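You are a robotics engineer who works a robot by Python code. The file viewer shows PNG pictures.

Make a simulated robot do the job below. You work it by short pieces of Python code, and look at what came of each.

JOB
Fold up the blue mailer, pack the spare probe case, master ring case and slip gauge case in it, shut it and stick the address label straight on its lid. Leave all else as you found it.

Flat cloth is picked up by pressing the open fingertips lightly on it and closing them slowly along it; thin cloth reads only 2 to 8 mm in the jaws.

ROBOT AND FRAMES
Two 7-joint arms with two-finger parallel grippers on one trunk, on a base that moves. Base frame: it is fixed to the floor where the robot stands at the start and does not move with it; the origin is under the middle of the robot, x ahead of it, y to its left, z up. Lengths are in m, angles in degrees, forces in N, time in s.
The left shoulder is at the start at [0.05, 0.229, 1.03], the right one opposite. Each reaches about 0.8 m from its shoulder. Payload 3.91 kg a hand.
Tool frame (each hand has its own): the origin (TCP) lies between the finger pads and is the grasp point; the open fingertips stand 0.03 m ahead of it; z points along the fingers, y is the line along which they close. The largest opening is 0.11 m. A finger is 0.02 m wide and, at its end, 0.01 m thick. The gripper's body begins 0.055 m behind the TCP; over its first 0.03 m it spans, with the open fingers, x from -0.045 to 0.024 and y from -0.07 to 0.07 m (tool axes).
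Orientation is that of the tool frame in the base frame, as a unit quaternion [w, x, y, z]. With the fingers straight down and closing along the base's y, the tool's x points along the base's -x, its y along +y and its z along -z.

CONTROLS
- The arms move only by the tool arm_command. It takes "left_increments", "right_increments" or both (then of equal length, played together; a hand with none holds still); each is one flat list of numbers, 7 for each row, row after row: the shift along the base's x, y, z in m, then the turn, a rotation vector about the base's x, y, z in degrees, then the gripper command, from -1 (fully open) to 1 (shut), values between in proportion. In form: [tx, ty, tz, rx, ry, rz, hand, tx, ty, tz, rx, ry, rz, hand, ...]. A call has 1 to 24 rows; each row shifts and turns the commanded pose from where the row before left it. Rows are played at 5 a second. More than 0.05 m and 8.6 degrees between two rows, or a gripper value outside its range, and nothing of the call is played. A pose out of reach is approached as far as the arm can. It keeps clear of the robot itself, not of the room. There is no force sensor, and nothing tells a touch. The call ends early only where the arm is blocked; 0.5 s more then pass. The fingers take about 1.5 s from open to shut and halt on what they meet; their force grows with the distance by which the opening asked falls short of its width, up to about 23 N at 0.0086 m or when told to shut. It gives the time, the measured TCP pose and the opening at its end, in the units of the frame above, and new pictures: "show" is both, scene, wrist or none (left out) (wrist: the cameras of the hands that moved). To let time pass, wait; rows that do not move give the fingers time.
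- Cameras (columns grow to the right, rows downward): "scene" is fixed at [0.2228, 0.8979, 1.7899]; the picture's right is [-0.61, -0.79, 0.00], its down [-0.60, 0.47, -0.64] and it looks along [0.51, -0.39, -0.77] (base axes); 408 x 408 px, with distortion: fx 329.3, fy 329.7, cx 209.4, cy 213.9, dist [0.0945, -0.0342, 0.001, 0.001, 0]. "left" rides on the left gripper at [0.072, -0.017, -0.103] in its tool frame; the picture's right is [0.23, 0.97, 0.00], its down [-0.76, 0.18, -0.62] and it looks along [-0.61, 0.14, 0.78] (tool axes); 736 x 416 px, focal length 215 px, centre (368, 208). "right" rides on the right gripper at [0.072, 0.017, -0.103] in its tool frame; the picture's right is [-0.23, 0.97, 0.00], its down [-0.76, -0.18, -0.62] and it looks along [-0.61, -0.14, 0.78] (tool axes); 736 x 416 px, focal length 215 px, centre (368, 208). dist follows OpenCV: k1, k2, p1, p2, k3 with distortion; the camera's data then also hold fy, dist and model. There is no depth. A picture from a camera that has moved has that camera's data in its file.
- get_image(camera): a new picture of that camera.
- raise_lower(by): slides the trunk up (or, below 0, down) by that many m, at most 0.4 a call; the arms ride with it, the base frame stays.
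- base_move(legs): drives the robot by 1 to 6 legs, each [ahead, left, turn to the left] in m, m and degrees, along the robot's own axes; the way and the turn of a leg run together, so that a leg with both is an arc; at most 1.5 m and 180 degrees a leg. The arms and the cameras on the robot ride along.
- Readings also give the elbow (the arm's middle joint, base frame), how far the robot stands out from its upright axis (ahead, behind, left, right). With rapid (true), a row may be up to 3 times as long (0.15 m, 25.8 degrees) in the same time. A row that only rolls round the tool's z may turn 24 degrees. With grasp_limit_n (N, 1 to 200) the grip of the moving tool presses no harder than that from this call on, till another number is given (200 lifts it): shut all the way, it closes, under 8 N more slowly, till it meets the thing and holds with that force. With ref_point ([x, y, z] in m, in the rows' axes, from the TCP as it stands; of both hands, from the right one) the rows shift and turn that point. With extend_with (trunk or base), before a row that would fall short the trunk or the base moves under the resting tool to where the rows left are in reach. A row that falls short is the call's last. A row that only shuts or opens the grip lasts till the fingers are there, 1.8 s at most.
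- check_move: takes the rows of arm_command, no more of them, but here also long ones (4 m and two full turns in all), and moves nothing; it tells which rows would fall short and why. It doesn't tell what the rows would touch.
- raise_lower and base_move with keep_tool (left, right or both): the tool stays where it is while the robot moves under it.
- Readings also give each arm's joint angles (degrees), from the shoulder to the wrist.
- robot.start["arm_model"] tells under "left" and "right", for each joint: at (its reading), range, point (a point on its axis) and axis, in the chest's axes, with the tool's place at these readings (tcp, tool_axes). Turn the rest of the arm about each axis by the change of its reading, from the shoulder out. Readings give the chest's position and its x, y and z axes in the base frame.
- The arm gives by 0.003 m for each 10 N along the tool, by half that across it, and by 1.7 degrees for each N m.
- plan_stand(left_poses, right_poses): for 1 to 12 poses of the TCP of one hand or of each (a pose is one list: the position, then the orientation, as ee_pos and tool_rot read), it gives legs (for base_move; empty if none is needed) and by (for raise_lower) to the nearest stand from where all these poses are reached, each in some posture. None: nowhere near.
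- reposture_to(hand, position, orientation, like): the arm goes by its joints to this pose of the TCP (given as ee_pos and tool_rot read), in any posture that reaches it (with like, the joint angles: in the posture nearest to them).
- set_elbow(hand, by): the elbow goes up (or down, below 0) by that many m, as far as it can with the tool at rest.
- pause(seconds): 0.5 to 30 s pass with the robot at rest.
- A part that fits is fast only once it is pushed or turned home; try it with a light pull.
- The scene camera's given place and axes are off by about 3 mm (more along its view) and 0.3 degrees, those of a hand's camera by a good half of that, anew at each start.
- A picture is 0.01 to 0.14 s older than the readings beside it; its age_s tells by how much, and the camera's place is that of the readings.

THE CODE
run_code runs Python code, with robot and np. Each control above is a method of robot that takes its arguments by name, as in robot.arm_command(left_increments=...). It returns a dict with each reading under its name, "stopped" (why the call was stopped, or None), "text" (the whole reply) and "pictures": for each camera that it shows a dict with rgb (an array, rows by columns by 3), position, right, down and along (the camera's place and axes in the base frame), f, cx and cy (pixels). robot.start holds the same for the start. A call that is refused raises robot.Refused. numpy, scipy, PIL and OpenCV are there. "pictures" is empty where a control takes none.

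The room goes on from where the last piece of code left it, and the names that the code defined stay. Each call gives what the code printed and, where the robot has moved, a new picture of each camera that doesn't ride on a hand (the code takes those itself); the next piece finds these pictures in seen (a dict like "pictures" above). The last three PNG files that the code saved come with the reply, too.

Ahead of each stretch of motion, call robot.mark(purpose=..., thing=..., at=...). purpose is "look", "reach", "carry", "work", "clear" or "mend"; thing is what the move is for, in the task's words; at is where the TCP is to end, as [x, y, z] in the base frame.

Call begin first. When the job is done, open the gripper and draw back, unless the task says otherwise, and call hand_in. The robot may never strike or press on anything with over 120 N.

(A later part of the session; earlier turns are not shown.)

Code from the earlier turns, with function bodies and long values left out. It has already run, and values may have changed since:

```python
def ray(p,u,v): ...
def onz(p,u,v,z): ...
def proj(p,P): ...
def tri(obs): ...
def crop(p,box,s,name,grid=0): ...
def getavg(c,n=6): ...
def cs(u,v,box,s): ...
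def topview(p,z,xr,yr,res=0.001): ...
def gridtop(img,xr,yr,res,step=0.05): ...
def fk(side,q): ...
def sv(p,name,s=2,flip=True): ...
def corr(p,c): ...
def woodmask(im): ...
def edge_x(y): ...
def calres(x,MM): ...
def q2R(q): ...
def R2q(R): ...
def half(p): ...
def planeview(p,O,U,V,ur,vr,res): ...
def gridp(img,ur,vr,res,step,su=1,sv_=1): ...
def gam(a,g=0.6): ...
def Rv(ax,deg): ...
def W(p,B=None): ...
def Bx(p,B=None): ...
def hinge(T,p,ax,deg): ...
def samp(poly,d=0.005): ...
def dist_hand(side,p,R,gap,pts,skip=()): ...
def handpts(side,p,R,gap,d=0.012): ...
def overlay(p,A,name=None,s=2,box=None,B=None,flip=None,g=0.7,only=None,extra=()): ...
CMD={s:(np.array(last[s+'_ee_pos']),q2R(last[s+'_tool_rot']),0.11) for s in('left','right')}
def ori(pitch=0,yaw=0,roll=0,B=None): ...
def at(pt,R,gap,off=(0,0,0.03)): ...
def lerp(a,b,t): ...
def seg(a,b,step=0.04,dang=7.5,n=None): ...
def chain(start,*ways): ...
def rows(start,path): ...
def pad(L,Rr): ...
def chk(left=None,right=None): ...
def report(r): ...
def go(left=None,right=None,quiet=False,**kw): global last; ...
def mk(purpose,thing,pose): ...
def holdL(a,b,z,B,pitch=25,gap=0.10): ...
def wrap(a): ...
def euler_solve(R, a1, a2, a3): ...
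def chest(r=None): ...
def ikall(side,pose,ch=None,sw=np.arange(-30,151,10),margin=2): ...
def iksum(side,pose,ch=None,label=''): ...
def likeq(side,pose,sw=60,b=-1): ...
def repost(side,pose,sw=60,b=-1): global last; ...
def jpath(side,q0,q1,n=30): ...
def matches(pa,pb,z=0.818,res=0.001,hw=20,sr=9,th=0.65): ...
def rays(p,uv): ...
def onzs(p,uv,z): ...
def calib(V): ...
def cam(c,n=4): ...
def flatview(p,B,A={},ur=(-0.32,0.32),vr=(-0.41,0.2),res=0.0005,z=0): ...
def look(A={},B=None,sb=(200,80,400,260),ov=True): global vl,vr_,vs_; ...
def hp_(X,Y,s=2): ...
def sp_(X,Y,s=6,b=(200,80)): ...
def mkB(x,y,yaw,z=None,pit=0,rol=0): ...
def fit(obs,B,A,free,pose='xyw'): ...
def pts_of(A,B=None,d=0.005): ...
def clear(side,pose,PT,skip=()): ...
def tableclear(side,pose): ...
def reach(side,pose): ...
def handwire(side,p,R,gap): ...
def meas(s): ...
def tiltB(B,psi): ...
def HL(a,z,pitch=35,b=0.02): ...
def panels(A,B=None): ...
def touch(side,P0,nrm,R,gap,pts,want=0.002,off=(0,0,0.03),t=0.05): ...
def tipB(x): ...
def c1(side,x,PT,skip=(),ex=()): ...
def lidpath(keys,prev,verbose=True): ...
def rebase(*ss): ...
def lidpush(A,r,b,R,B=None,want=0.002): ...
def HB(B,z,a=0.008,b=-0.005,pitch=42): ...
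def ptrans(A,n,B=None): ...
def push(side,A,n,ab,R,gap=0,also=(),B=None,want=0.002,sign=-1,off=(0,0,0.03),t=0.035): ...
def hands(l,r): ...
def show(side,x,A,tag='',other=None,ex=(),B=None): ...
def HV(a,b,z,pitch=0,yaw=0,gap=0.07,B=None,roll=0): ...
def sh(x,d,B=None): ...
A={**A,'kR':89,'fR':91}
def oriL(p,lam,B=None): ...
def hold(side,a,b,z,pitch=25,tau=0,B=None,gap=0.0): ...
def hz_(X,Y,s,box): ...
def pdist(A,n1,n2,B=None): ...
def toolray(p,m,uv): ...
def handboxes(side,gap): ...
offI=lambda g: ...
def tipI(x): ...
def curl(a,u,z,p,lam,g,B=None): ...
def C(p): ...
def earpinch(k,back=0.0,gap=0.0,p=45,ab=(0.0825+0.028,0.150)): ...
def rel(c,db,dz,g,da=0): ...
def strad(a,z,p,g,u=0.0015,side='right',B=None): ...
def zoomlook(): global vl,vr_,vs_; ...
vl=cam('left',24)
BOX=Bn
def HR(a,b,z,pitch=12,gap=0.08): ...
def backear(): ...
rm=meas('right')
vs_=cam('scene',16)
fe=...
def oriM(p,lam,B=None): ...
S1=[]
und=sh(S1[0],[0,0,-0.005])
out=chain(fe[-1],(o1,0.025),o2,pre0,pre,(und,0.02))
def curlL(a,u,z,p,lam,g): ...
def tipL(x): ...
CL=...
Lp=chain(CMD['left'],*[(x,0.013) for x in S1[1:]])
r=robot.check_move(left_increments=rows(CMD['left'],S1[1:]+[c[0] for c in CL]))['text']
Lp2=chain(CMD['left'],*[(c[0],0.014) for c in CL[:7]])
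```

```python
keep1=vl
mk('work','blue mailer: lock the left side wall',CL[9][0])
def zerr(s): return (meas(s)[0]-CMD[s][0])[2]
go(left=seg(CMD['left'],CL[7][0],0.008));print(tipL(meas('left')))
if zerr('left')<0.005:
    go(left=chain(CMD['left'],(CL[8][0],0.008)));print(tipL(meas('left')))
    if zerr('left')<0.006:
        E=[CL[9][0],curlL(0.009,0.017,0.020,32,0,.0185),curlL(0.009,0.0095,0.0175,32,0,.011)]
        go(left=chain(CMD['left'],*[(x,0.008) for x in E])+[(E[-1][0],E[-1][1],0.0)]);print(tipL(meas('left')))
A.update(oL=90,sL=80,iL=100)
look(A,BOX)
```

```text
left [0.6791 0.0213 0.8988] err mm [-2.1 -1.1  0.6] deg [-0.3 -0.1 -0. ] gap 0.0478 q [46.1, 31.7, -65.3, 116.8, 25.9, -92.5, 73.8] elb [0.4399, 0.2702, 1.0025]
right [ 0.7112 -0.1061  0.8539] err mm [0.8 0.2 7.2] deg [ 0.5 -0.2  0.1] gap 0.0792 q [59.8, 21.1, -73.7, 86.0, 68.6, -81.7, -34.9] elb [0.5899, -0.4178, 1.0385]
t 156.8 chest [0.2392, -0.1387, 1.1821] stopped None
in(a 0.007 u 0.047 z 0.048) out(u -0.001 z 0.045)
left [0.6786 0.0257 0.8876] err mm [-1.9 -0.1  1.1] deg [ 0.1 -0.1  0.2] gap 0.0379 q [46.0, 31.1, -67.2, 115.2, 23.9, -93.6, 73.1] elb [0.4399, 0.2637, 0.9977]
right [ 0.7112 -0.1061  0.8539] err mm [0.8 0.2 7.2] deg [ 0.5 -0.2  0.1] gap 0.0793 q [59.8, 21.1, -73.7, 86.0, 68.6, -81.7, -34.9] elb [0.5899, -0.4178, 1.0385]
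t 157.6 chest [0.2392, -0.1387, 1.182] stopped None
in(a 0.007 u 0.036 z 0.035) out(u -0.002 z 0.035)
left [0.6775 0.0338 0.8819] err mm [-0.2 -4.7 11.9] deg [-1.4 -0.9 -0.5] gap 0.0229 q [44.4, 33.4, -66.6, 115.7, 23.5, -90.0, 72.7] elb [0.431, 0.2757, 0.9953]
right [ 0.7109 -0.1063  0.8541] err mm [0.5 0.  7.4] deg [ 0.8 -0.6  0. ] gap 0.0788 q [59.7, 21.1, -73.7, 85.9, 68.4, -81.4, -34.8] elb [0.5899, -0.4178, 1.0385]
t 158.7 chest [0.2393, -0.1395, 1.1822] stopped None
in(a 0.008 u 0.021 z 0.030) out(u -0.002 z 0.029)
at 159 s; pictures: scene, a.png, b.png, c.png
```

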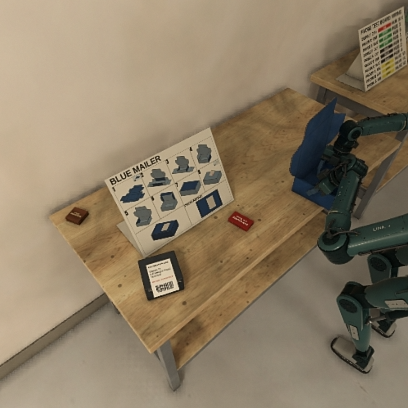

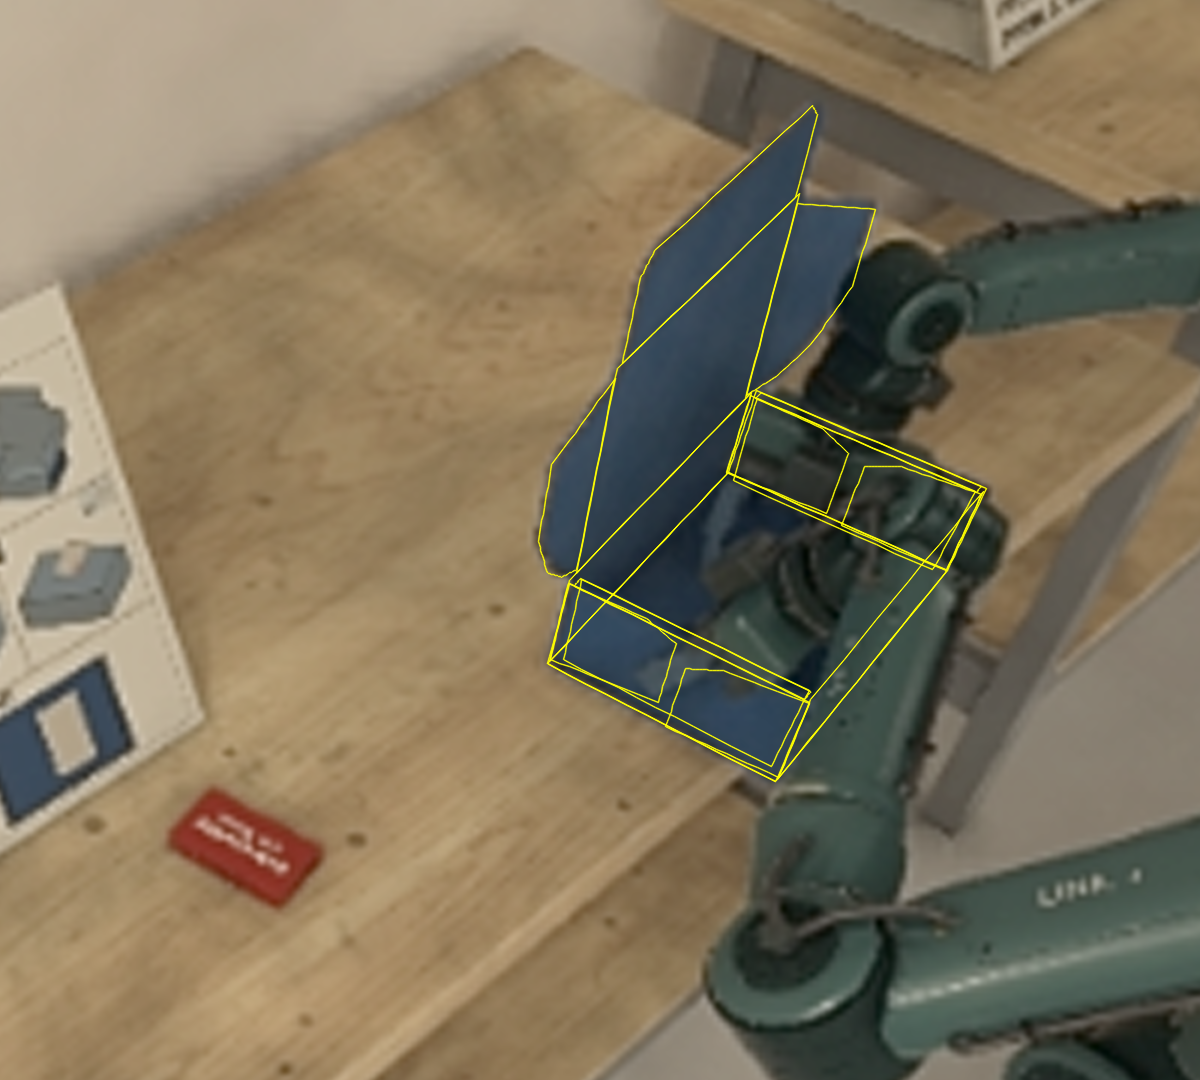

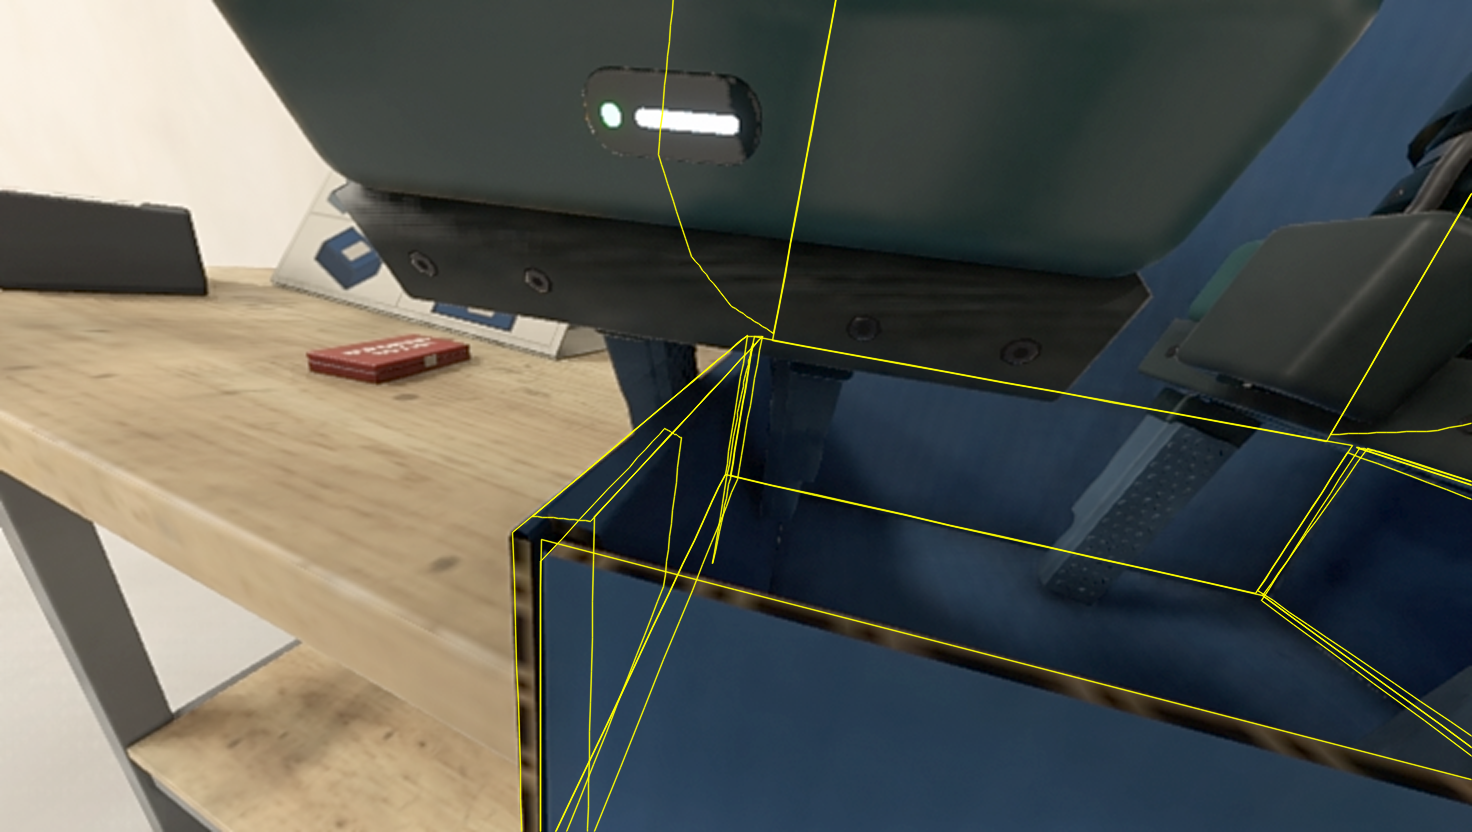

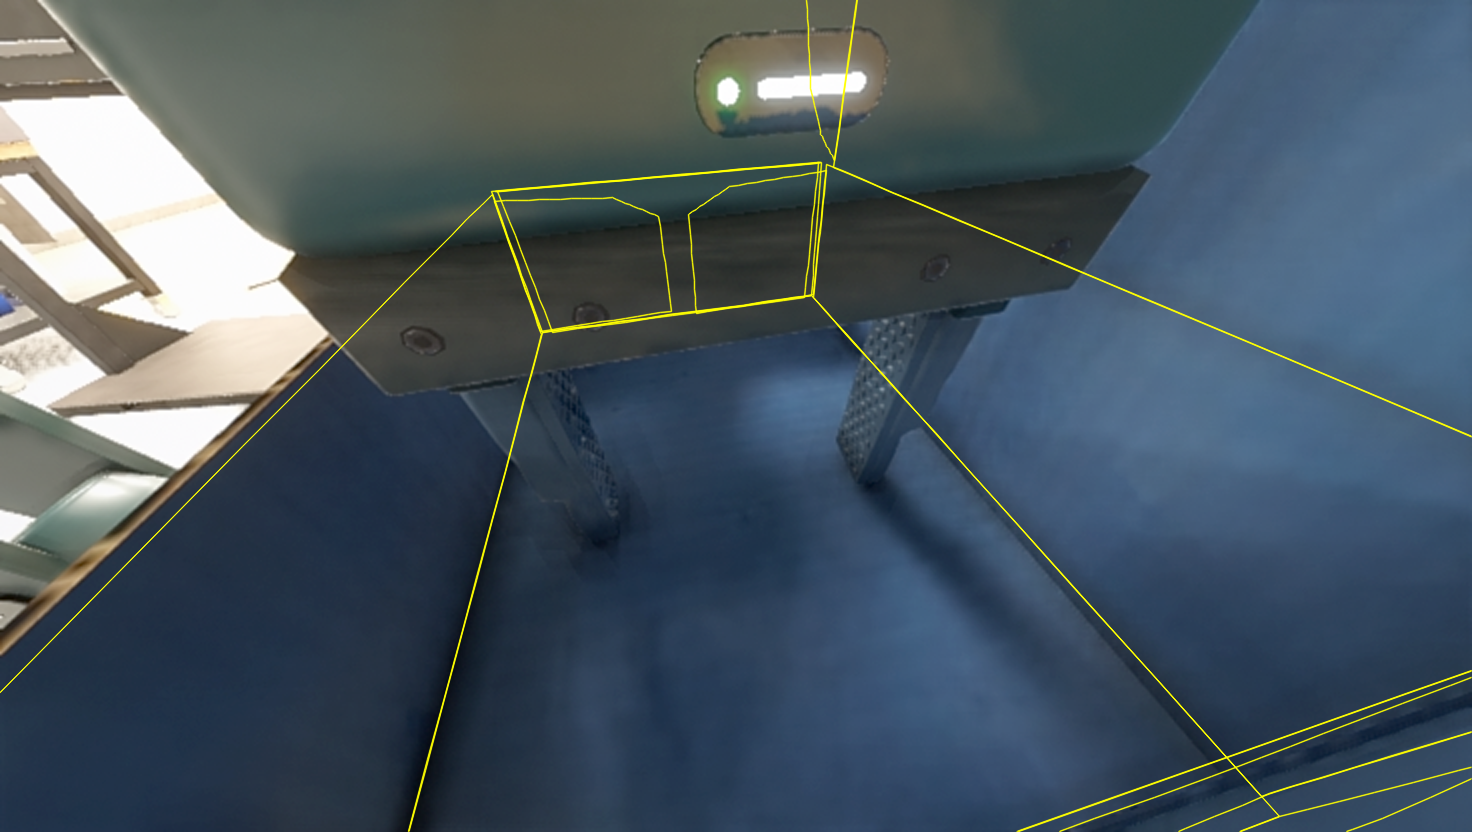

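```python
go(left=[(curlL(0.009,0.0095,z,32,0,.011)[0],oriM(32,0),0.0) for z in(0.025,0.031,0.033,0.033)]);print(tipL(meas('left')))
look(A,BOX,ov=False)
overlay(vl,None,'c.png',6,(300,80,500,260),flip=2,g=0.4)
```

```text
left [0.6756 0.0371 0.8808] err mm [-2.1 -1.4 -4.7] deg [-1.2  0.4  0. ] gap 0.0199 q [44.5, 33.7, -66.1, 116.3, 24.8, -91.3, 72.5] elb [0.4284, 0.2759, 0.997]
right [ 0.7091 -0.1032  0.8541] err mm [-1.3  3.1  7.4] deg [0.8 0.  0.2] gap 0.0797 q [59.7, 21.1, -73.6, 86.1, 68.7, -81.5, -34.7] elb [0.5894, -0.4135, 1.038]
t 160.1 chest [0.2404, -0.1378, 1.1827] stopped None
in(a 0.006 u 0.015 z 0.028) out(u -0.004 z 0.028)
at 160 s; pictures: scene, a.png, b.png, c.png
```

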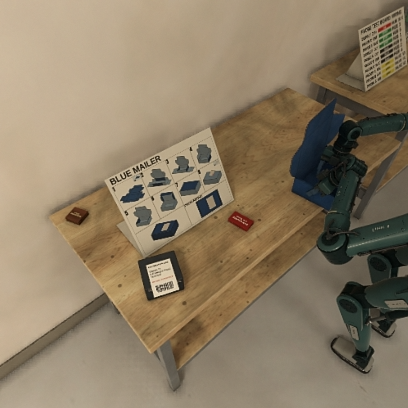

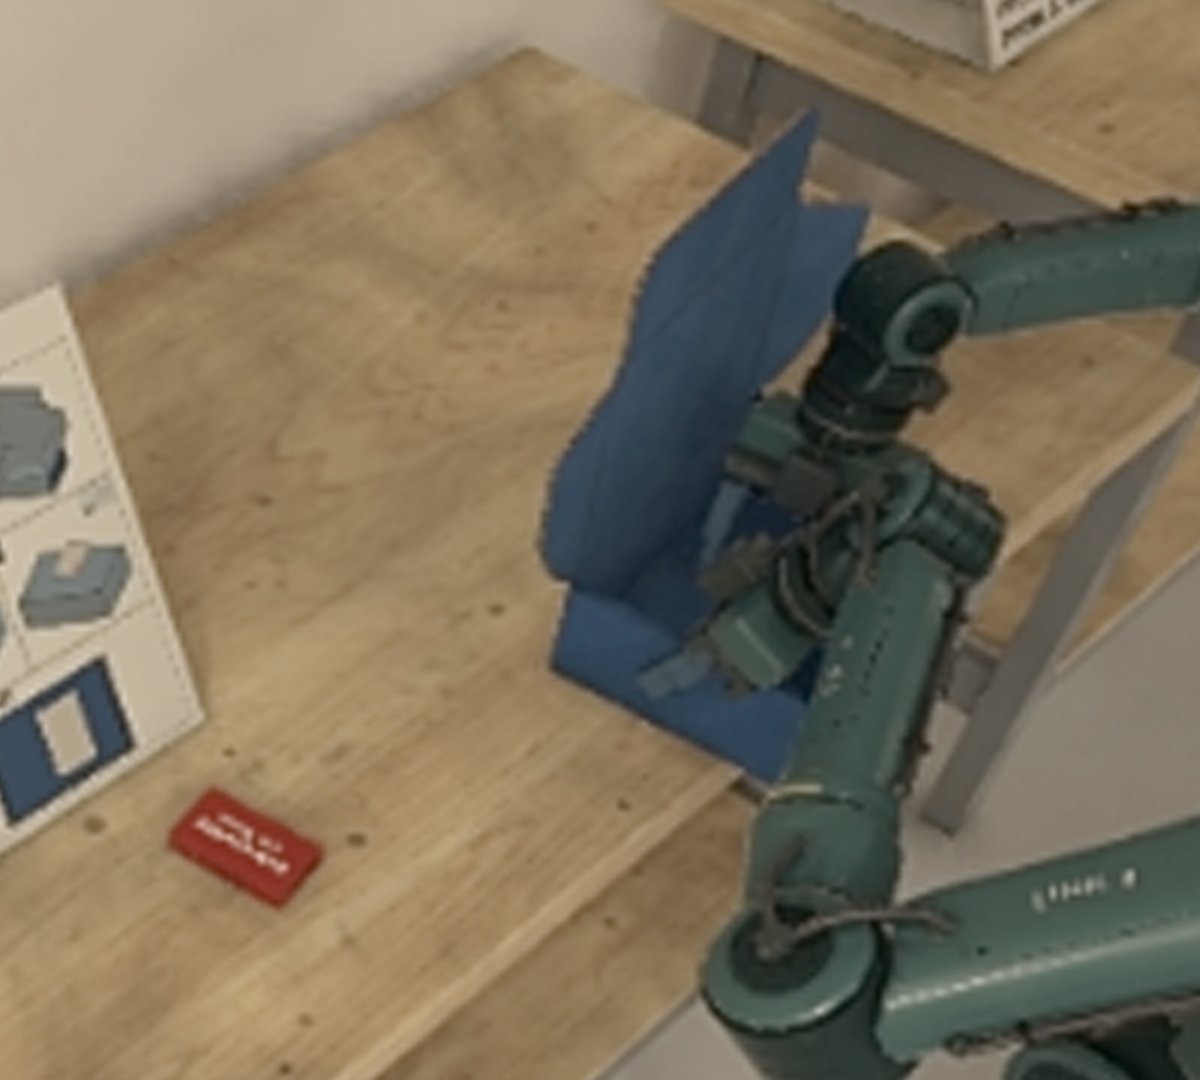

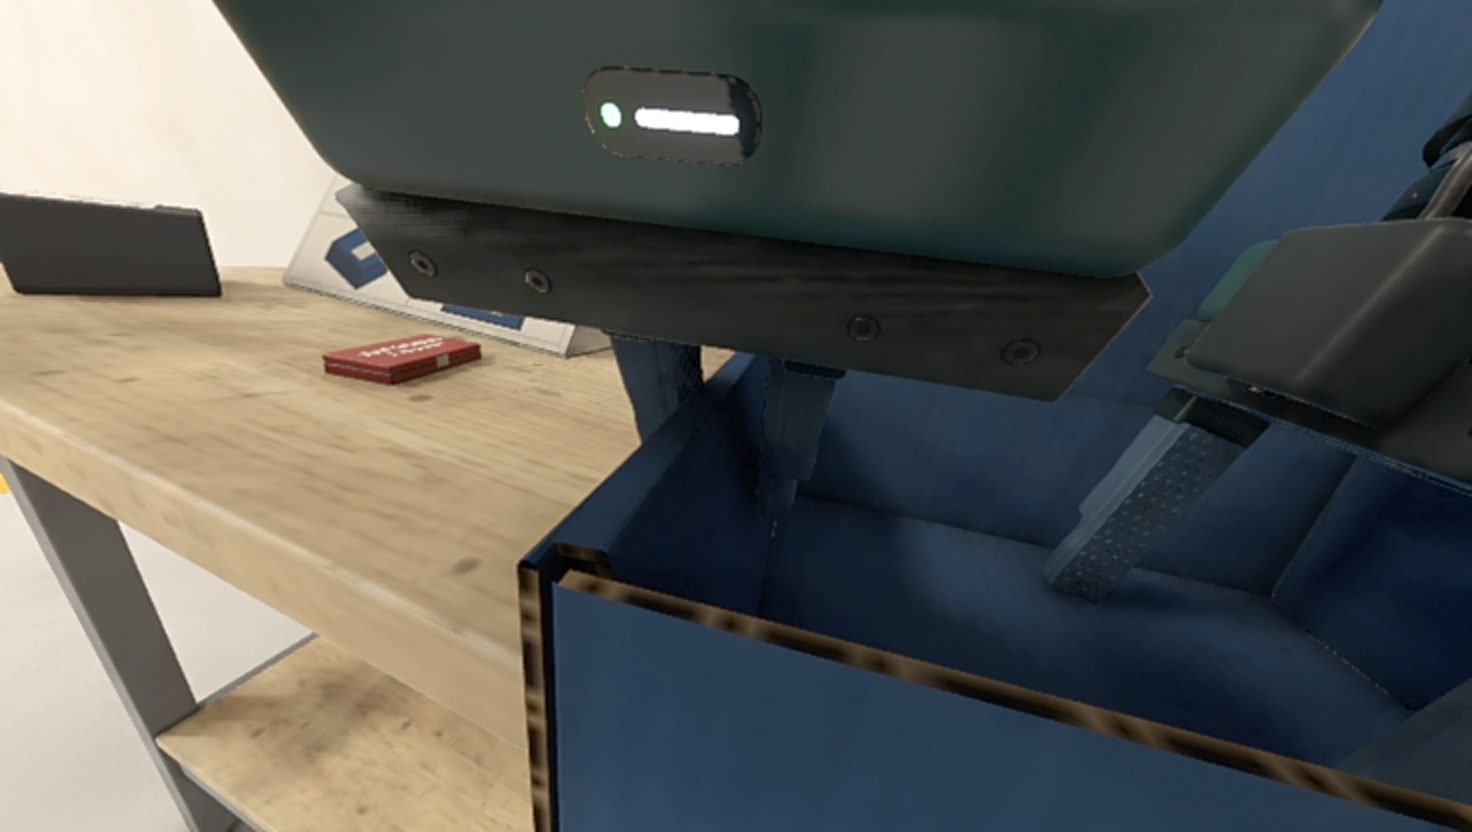

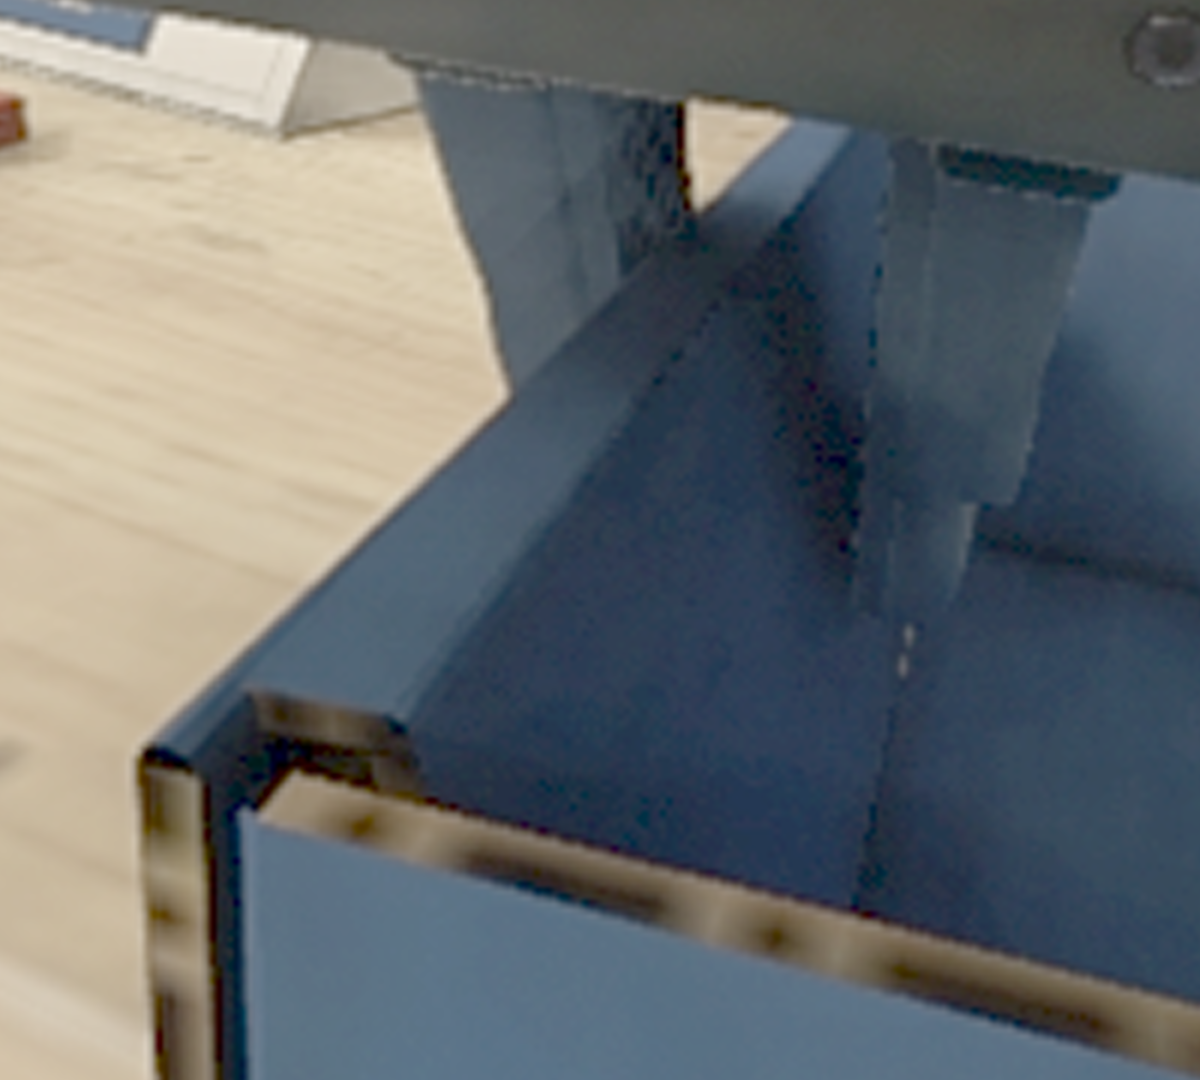

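```python
E=[curlL(0.008,0.024,0.029,31,0,.030),curlL(0.006,0.029,0.020,26,0,.035),curlL(0.004,0.029,0.009,21,0,.035),curlL(0.004,0.028,0.007,20,0,.034)]
F=[curlL(0.004,0.021,0.008,20,0,.024),curlL(0.004,0.014,0.010,20,0,.016),curlL(0.004,0.0075,0.012,20,0,.010)]
F=[(x[0],x[1],g) for x,g in zip(F,(0.018,0.005,0.0))];F+=[F[-1],F[-1]]
for x in E+F[:3]: show('left',x,A,tipL(x),other=rm,ex=('oL','iL','sL','fL','kL'))
mk('mend','blue mailer: squeeze the left side wall at its foot',F[-1])
go(left=E);print(tipL(meas('left')))
go(left=F);print(tipL(meas('left')))
look(A,BOX,ov=False)
overlay(vl,None,'c.png',6,(300,80,500,260),flip=2,g=0.4)
```

```text
in(a 0.008 u 0.024 z 0.029) out(u -0.006 z 0.029) [0.014 0.117 0.033] g0.030 | fing base:tip- 28 | body sL:body 18 | rch 0.36 tbl 0.029 hand 0.050
in(a 0.006 u 0.029 z 0.020) out(u -0.006 z 0.020) [0.012 0.115 0.023] g0.035 | fing base:tip- 19 | body iL:body 14 | rch 0.38 tbl 0.021 hand 0.047
in(a 0.004 u 0.029 z 0.009) out(u -0.006 z 0.009) [0.011 0.115 0.012] g0.035 | fing base:tip- 8 | body iL:body 7 | rch 0.39 tbl 0.010 hand 0.047
in(a 0.004 u 0.028 z 0.007) out(u -0.006 z 0.007) [0.011 0.115 0.009] g0.034 | fing base:tip- 6 | body iL:body 6 | rch 0.39 tbl 0.008 hand 0.047
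in(a 0.004 u 0.018 z 0.008) out(u -0.000 z 0.008) [0.011 0.117 0.01 ] g0.018 | fing base:tip- 7 | body iL:body 7 | rch 0.39 tbl 0.009 hand 0.049
in(a 0.004 u 0.008 z 0.010) out(u 0.003 z 0.010) [0.011 0.12  0.012] g0.005 | fing base:tip- 9 | body iL:body 9 | rch 0.39 tbl 0.011 hand 0.052
in(a 0.004 u 0.002 z 0.012) out(u 0.002 z 0.012) [0.011 0.123 0.014] g0.000 | fing base:tip- 11 | body iL:body 11 | rch 0.39 tbl 0.013 hand 0.056
left [0.6798 0.0325 0.8598] err mm [-0.7  0.6 -1.1] deg [ 0.2  0.1 -0.1] gap 0.0346 q [46.6, 30.2, -64.8, 107.5, 36.0, -93.3, 68.0] elb [0.4453, 0.2631, 0.9955]
right [ 0.709  -0.1032  0.8541] err mm [-1.4  3.1  7.4] deg [0.8 0.  0.1] gap 0.0791 q [59.7, 21.1, -73.6, 86.2, 68.7, -81.6, -34.6] elb [0.5894, -0.4135, 1.038]
t 161.2 chest [0.2402, -0.1386, 1.1803] stopped None
in(a 0.003 u 0.028 z 0.006) out(u -0.007 z 0.006)
left [0.677  0.0418 0.8642] err mm [-1.6  1.6 -1.7] deg [-0.   0.2  0.3] gap 0.0087 q [46.3, 31.7, -63.9, 108.6, 37.0, -93.3, 67.6] elb [0.443, 0.2685, 0.9975]
right [ 0.709  -0.1035  0.8541] err mm [-1.4  2.8  7.4] deg [ 0.7 -0.   0.1] gap 0.0793 q [59.8, 21.2, -73.6, 86.2, 68.7, -81.6, -34.5] elb [0.5894, -0.4135, 1.038]
t 162.7 chest [0.2403, -0.1384, 1.1803] stopped None
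in(a 0.003 u 0.005 z 0.010) out(u -0.004 z 0.010)
at 163 s; pictures: scene, a.png, b.png, c.png
```

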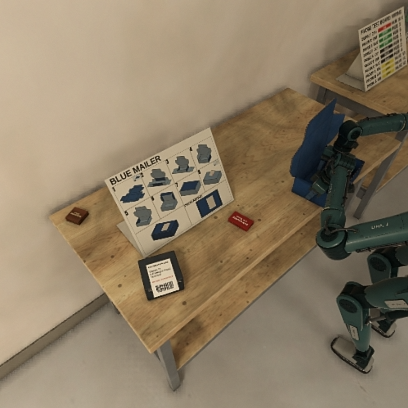

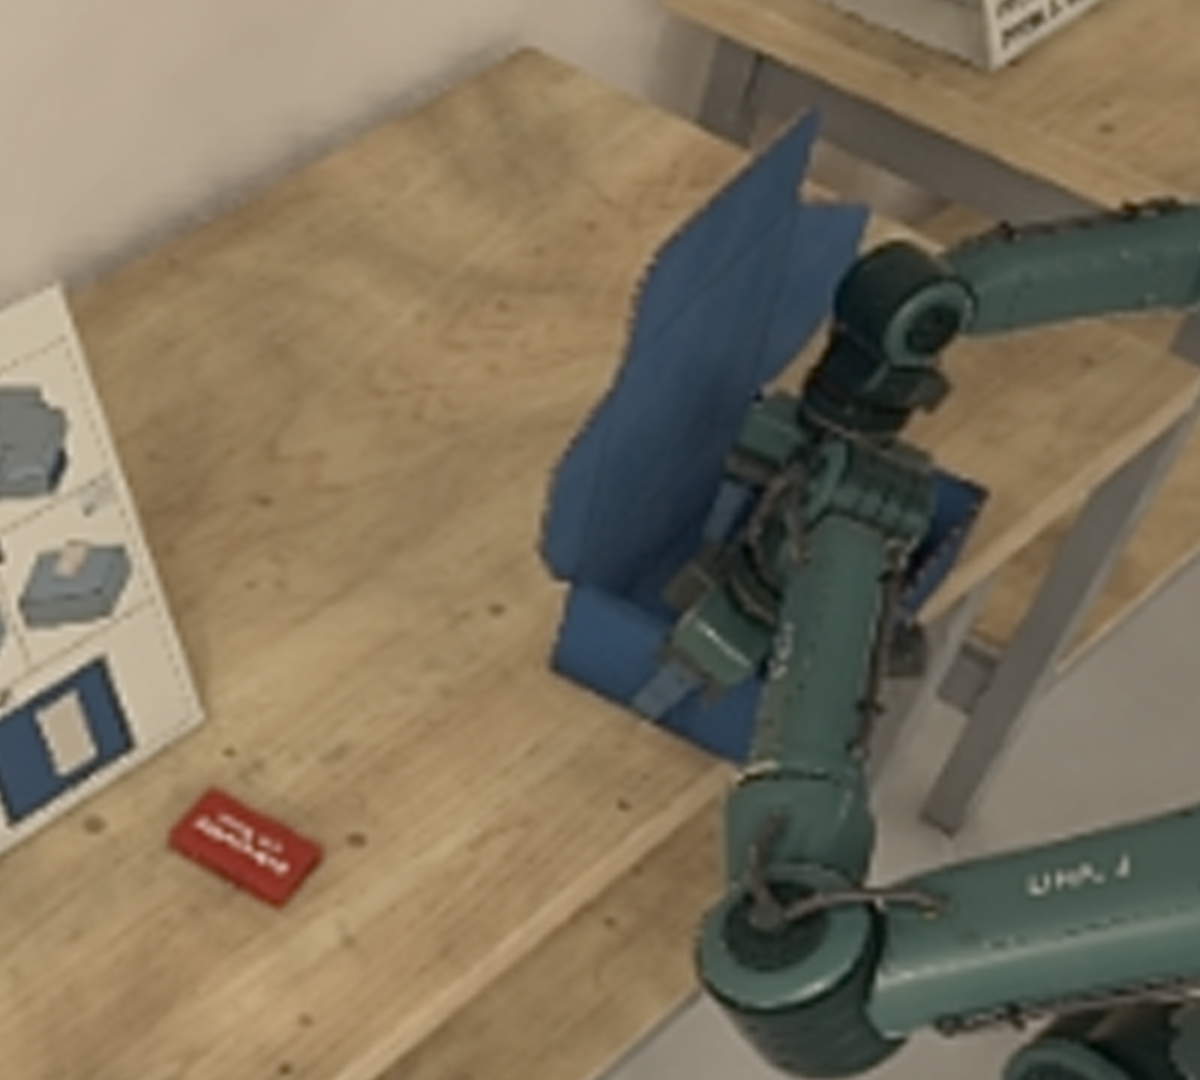

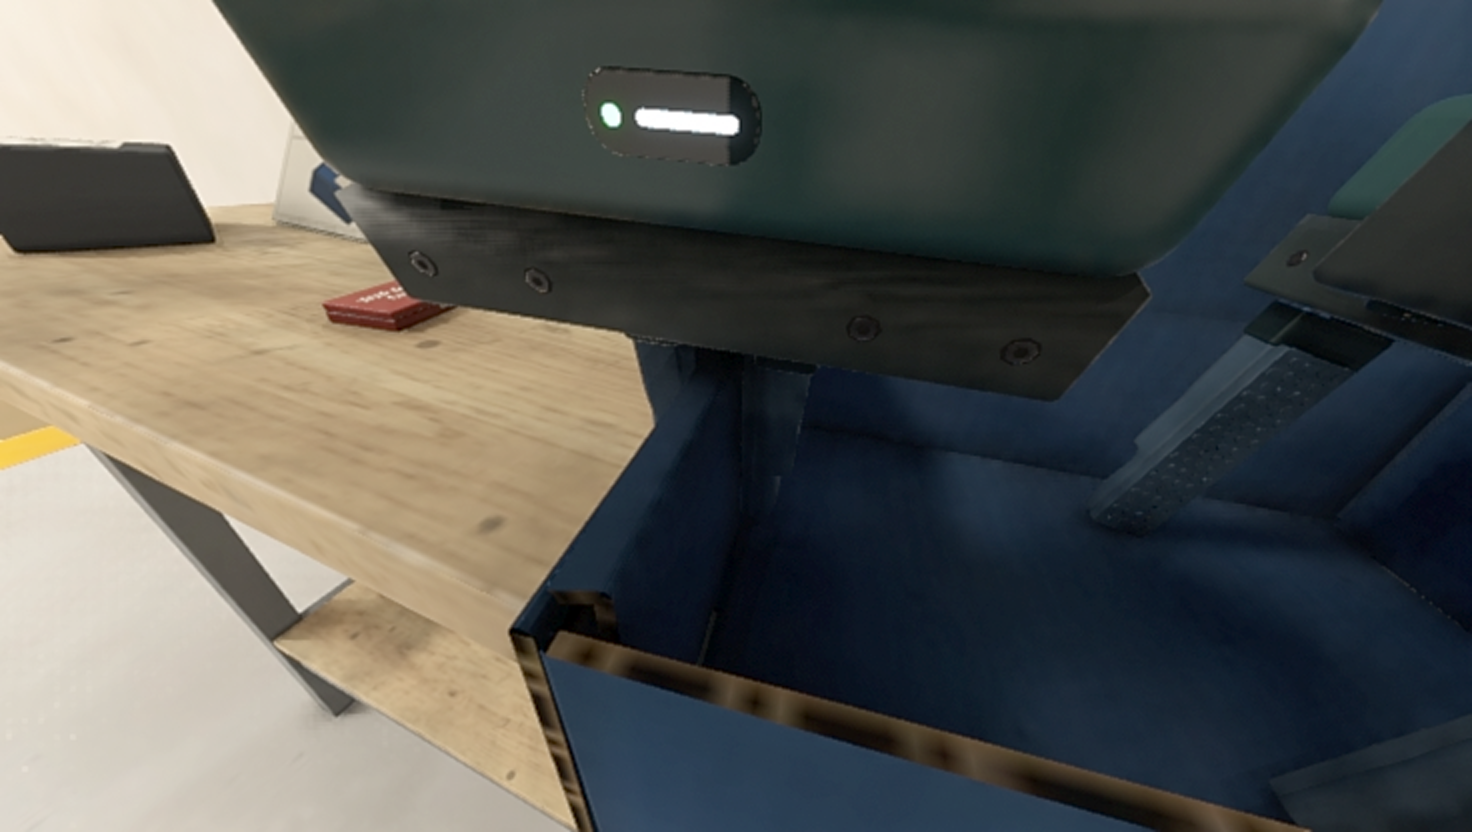

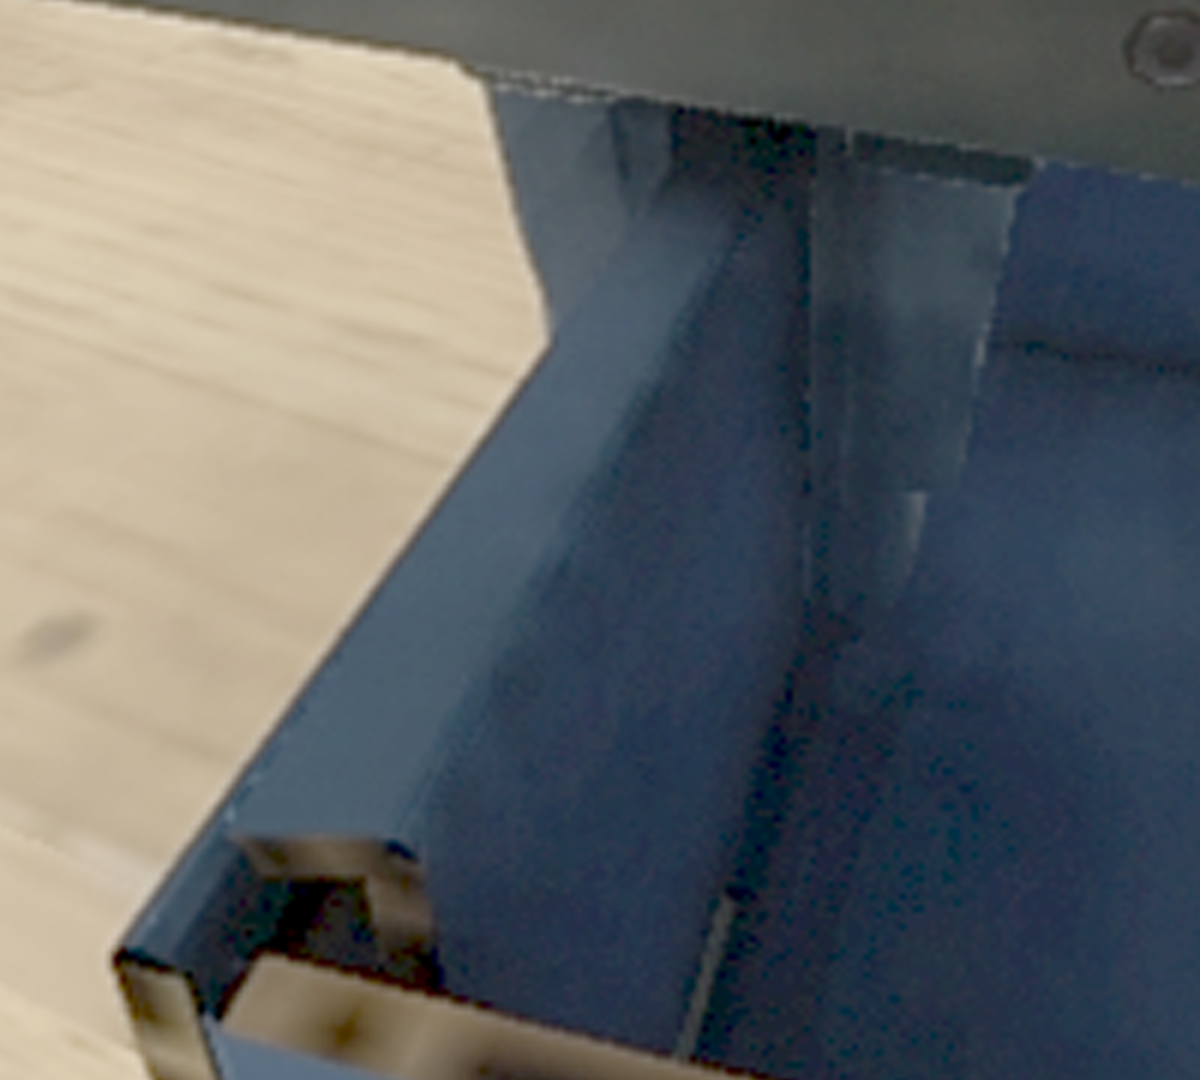

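```python
SL=lambda z,p,g=0.0,a=0.012: strad(a,z,p,g,u=0.0018,side='left')
mk('work','blue mailer: press the left side wall home',SL(0.0,32))
go(left=[SL(0.015,24),SL(0.018,29),SL(0.016,32),SL(0.010,32),SL(0.004,32),SL(0.000,32),SL(0.000,32)],grasp_limit_n=7);print(tipB(meas('left')))
vl=cam('left',8);overlay(vl,None,'a.png',2,None,flip=2,g=0.5)
mk('clear','blue mailer: let go of the left side wall',SL(0.035,30))
go(left=[SL(0.002,32,0.03),SL(0.008,32,0.03),SL(0.016,32,0.03),SL(0.036,29,0.034)],grasp_limit_n=200)
vl=cam('left',12);overlay(vl,None,'b.png',2,None,flip=2,g=0.5);overlay(vl,None,'c.png',6,(300,80,500,260),flip=2,g=0.4)
```

```text
left [0.677  0.0429 0.8618] err mm [ 2.6  2.9 13.1] deg [0.1 0.5 1. ] gap 0.0096 q [43.2, 33.5, -67.4, 113.9, 22.4, -89.8, 72.9] elb [0.4275, 0.2742, 0.9918]
right [ 0.7084 -0.1046  0.8539] err mm [-2.   1.7  7.2] deg [0.8 0.  0.2] gap 0.0796 q [59.7, 21.1, -73.7, 86.1, 68.7, -81.5, -34.7] elb [0.5894, -0.4135, 1.038]
t 164.2 chest [0.2376, -0.138, 1.1803] stopped None
[0.015 0.127 0.013]
left [0.6738 0.0401 0.885 ] err mm [-1.9 -0.2 -0.5] deg [0.1 0.1 0. ] gap 0.0337 q [46.0, 33.5, -65.7, 115.5, 28.2, -93.4, 71.4] elb [0.4374, 0.2764, 1.0017]
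right [ 0.7085 -0.1046  0.8539] err mm [-1.9  1.7  7.2] deg [0.6 0.1 0.2] gap 0.0796 q [59.6, 21.1, -73.7, 86.3, 68.7, -81.6, -34.6] elb [0.5894, -0.4135, 1.038]
t 165.5 chest [0.2394, -0.1388, 1.182] stopped None
at 166 s; pictures: scene, a.png, b.png, c.png
```

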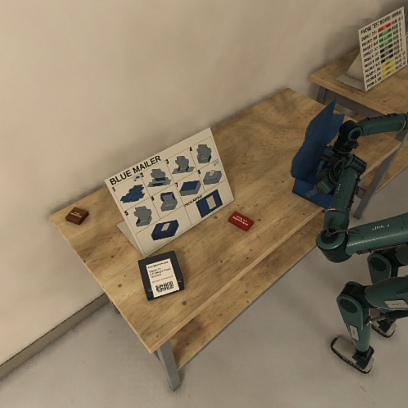

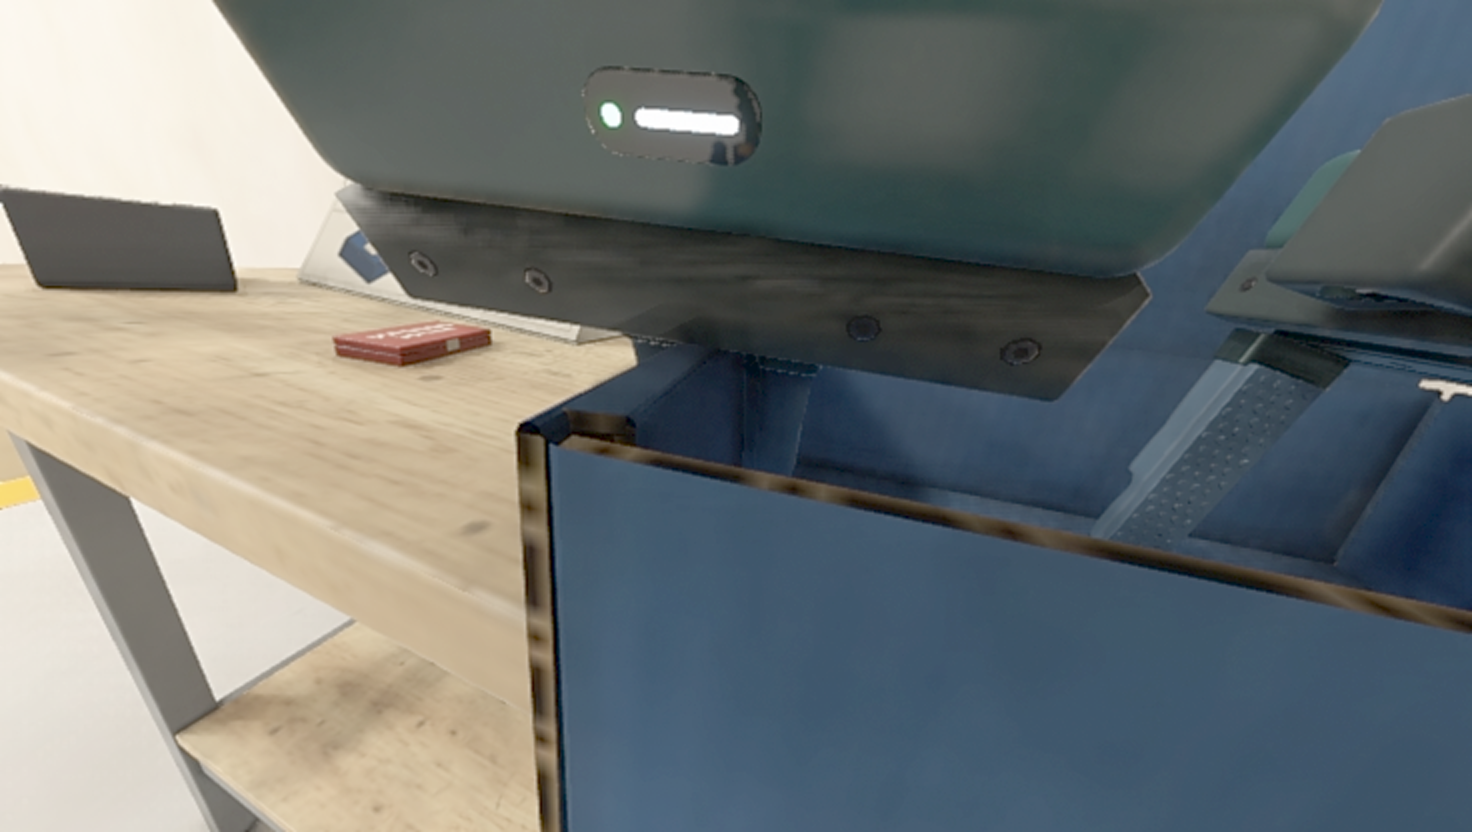

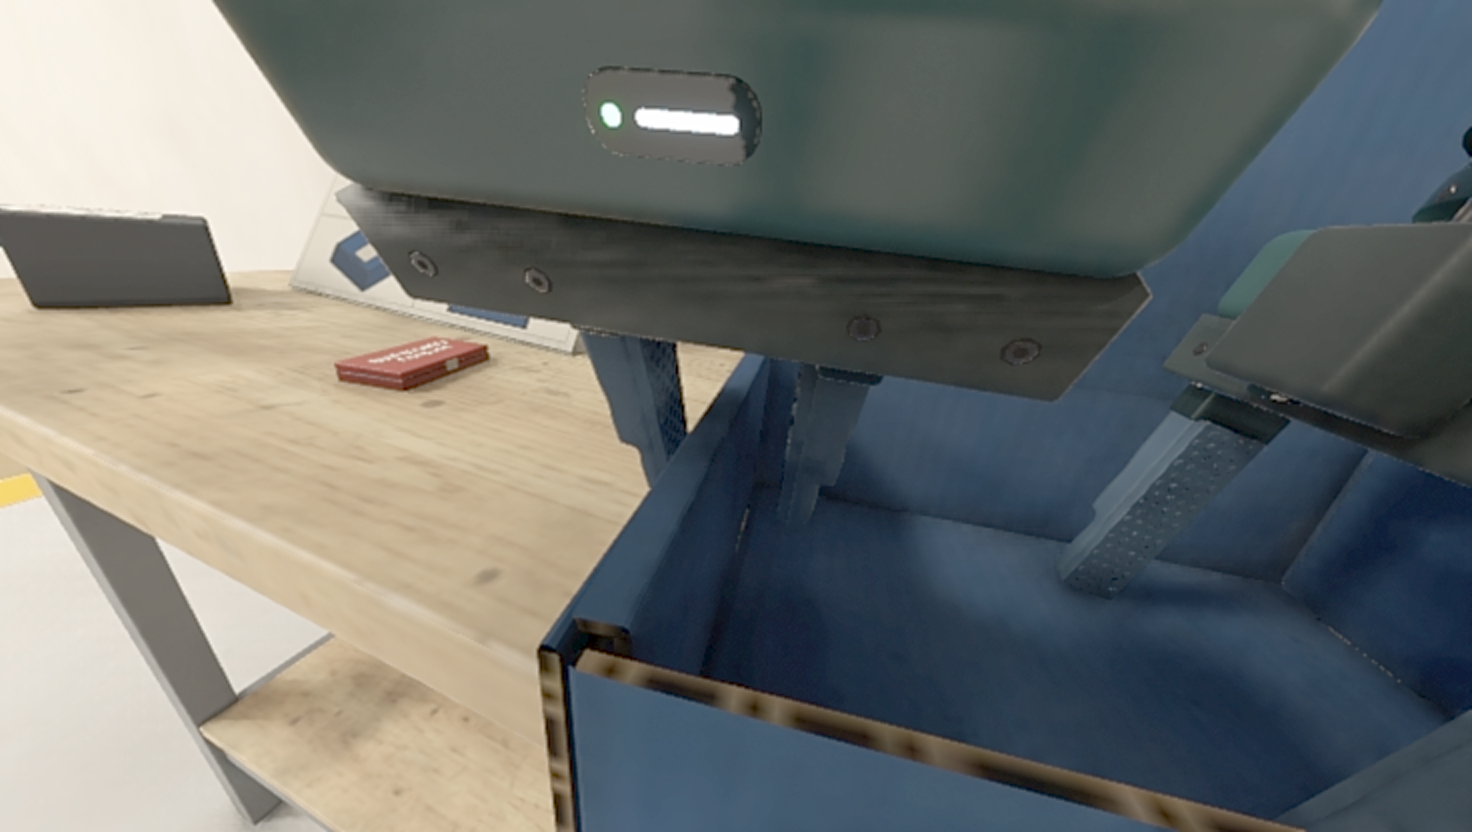

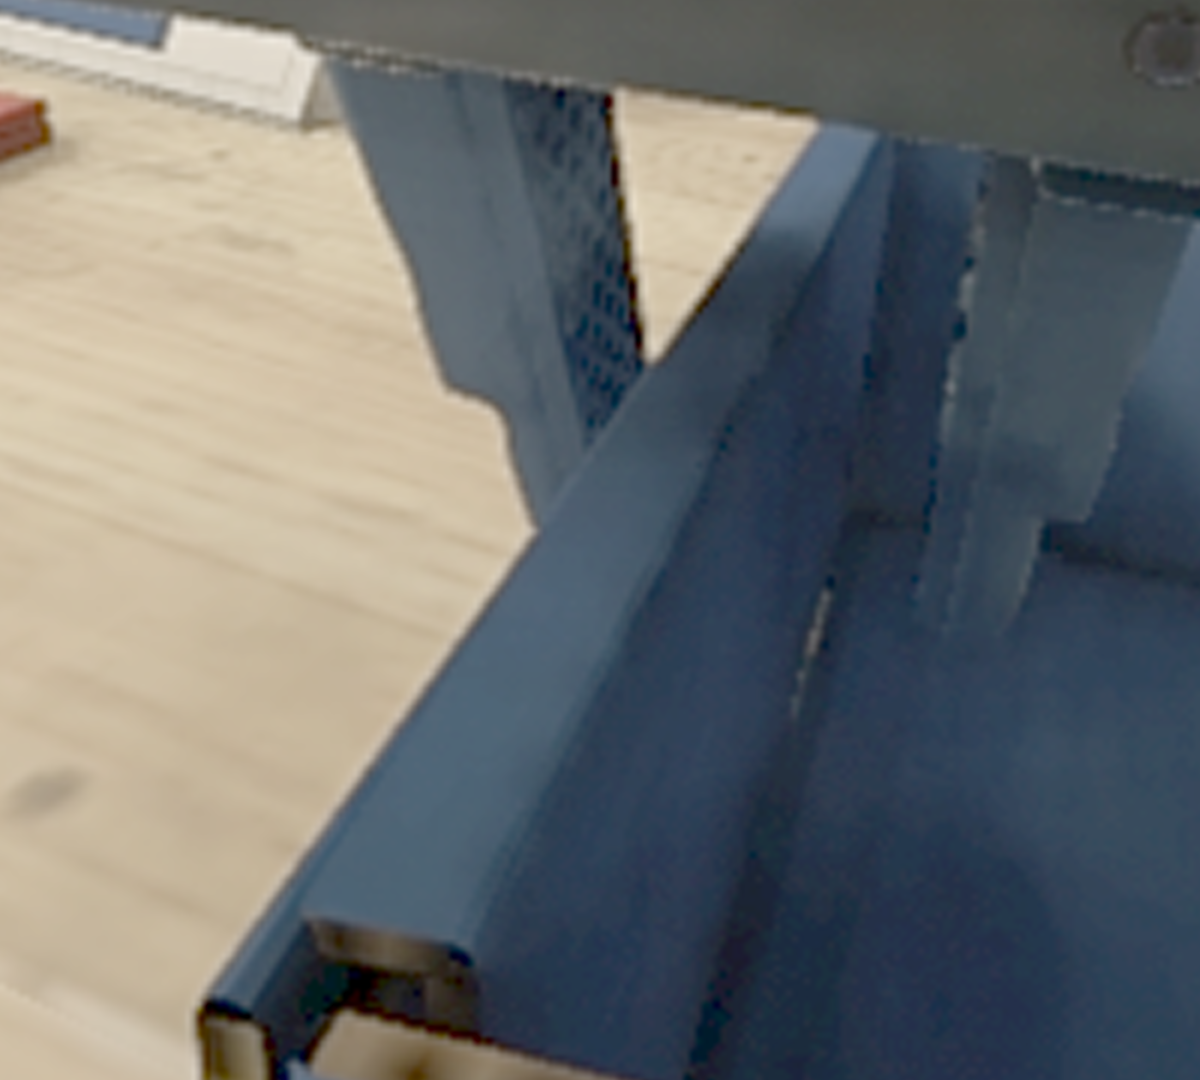

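```python
A.update(oL=90,sL=90,iL=90,kL=90,fL=90,fR=90,kR=90,k=89.5,f=90)
vs_=cam('scene',16)
vl=cam('left',16)
overlay(vl,None,'a.png',12,(480,210,580,260),flip=2,g=0.8)
overlay(keep1,None,'b.png',12,(500,220,600,270),flip=2,g=0.8)
overlay(vs_,None,'c.png',6,(40,180,280,310),g=0.8)
```

```text
at 166 s; pictures: a.png, b.png, c.png
```

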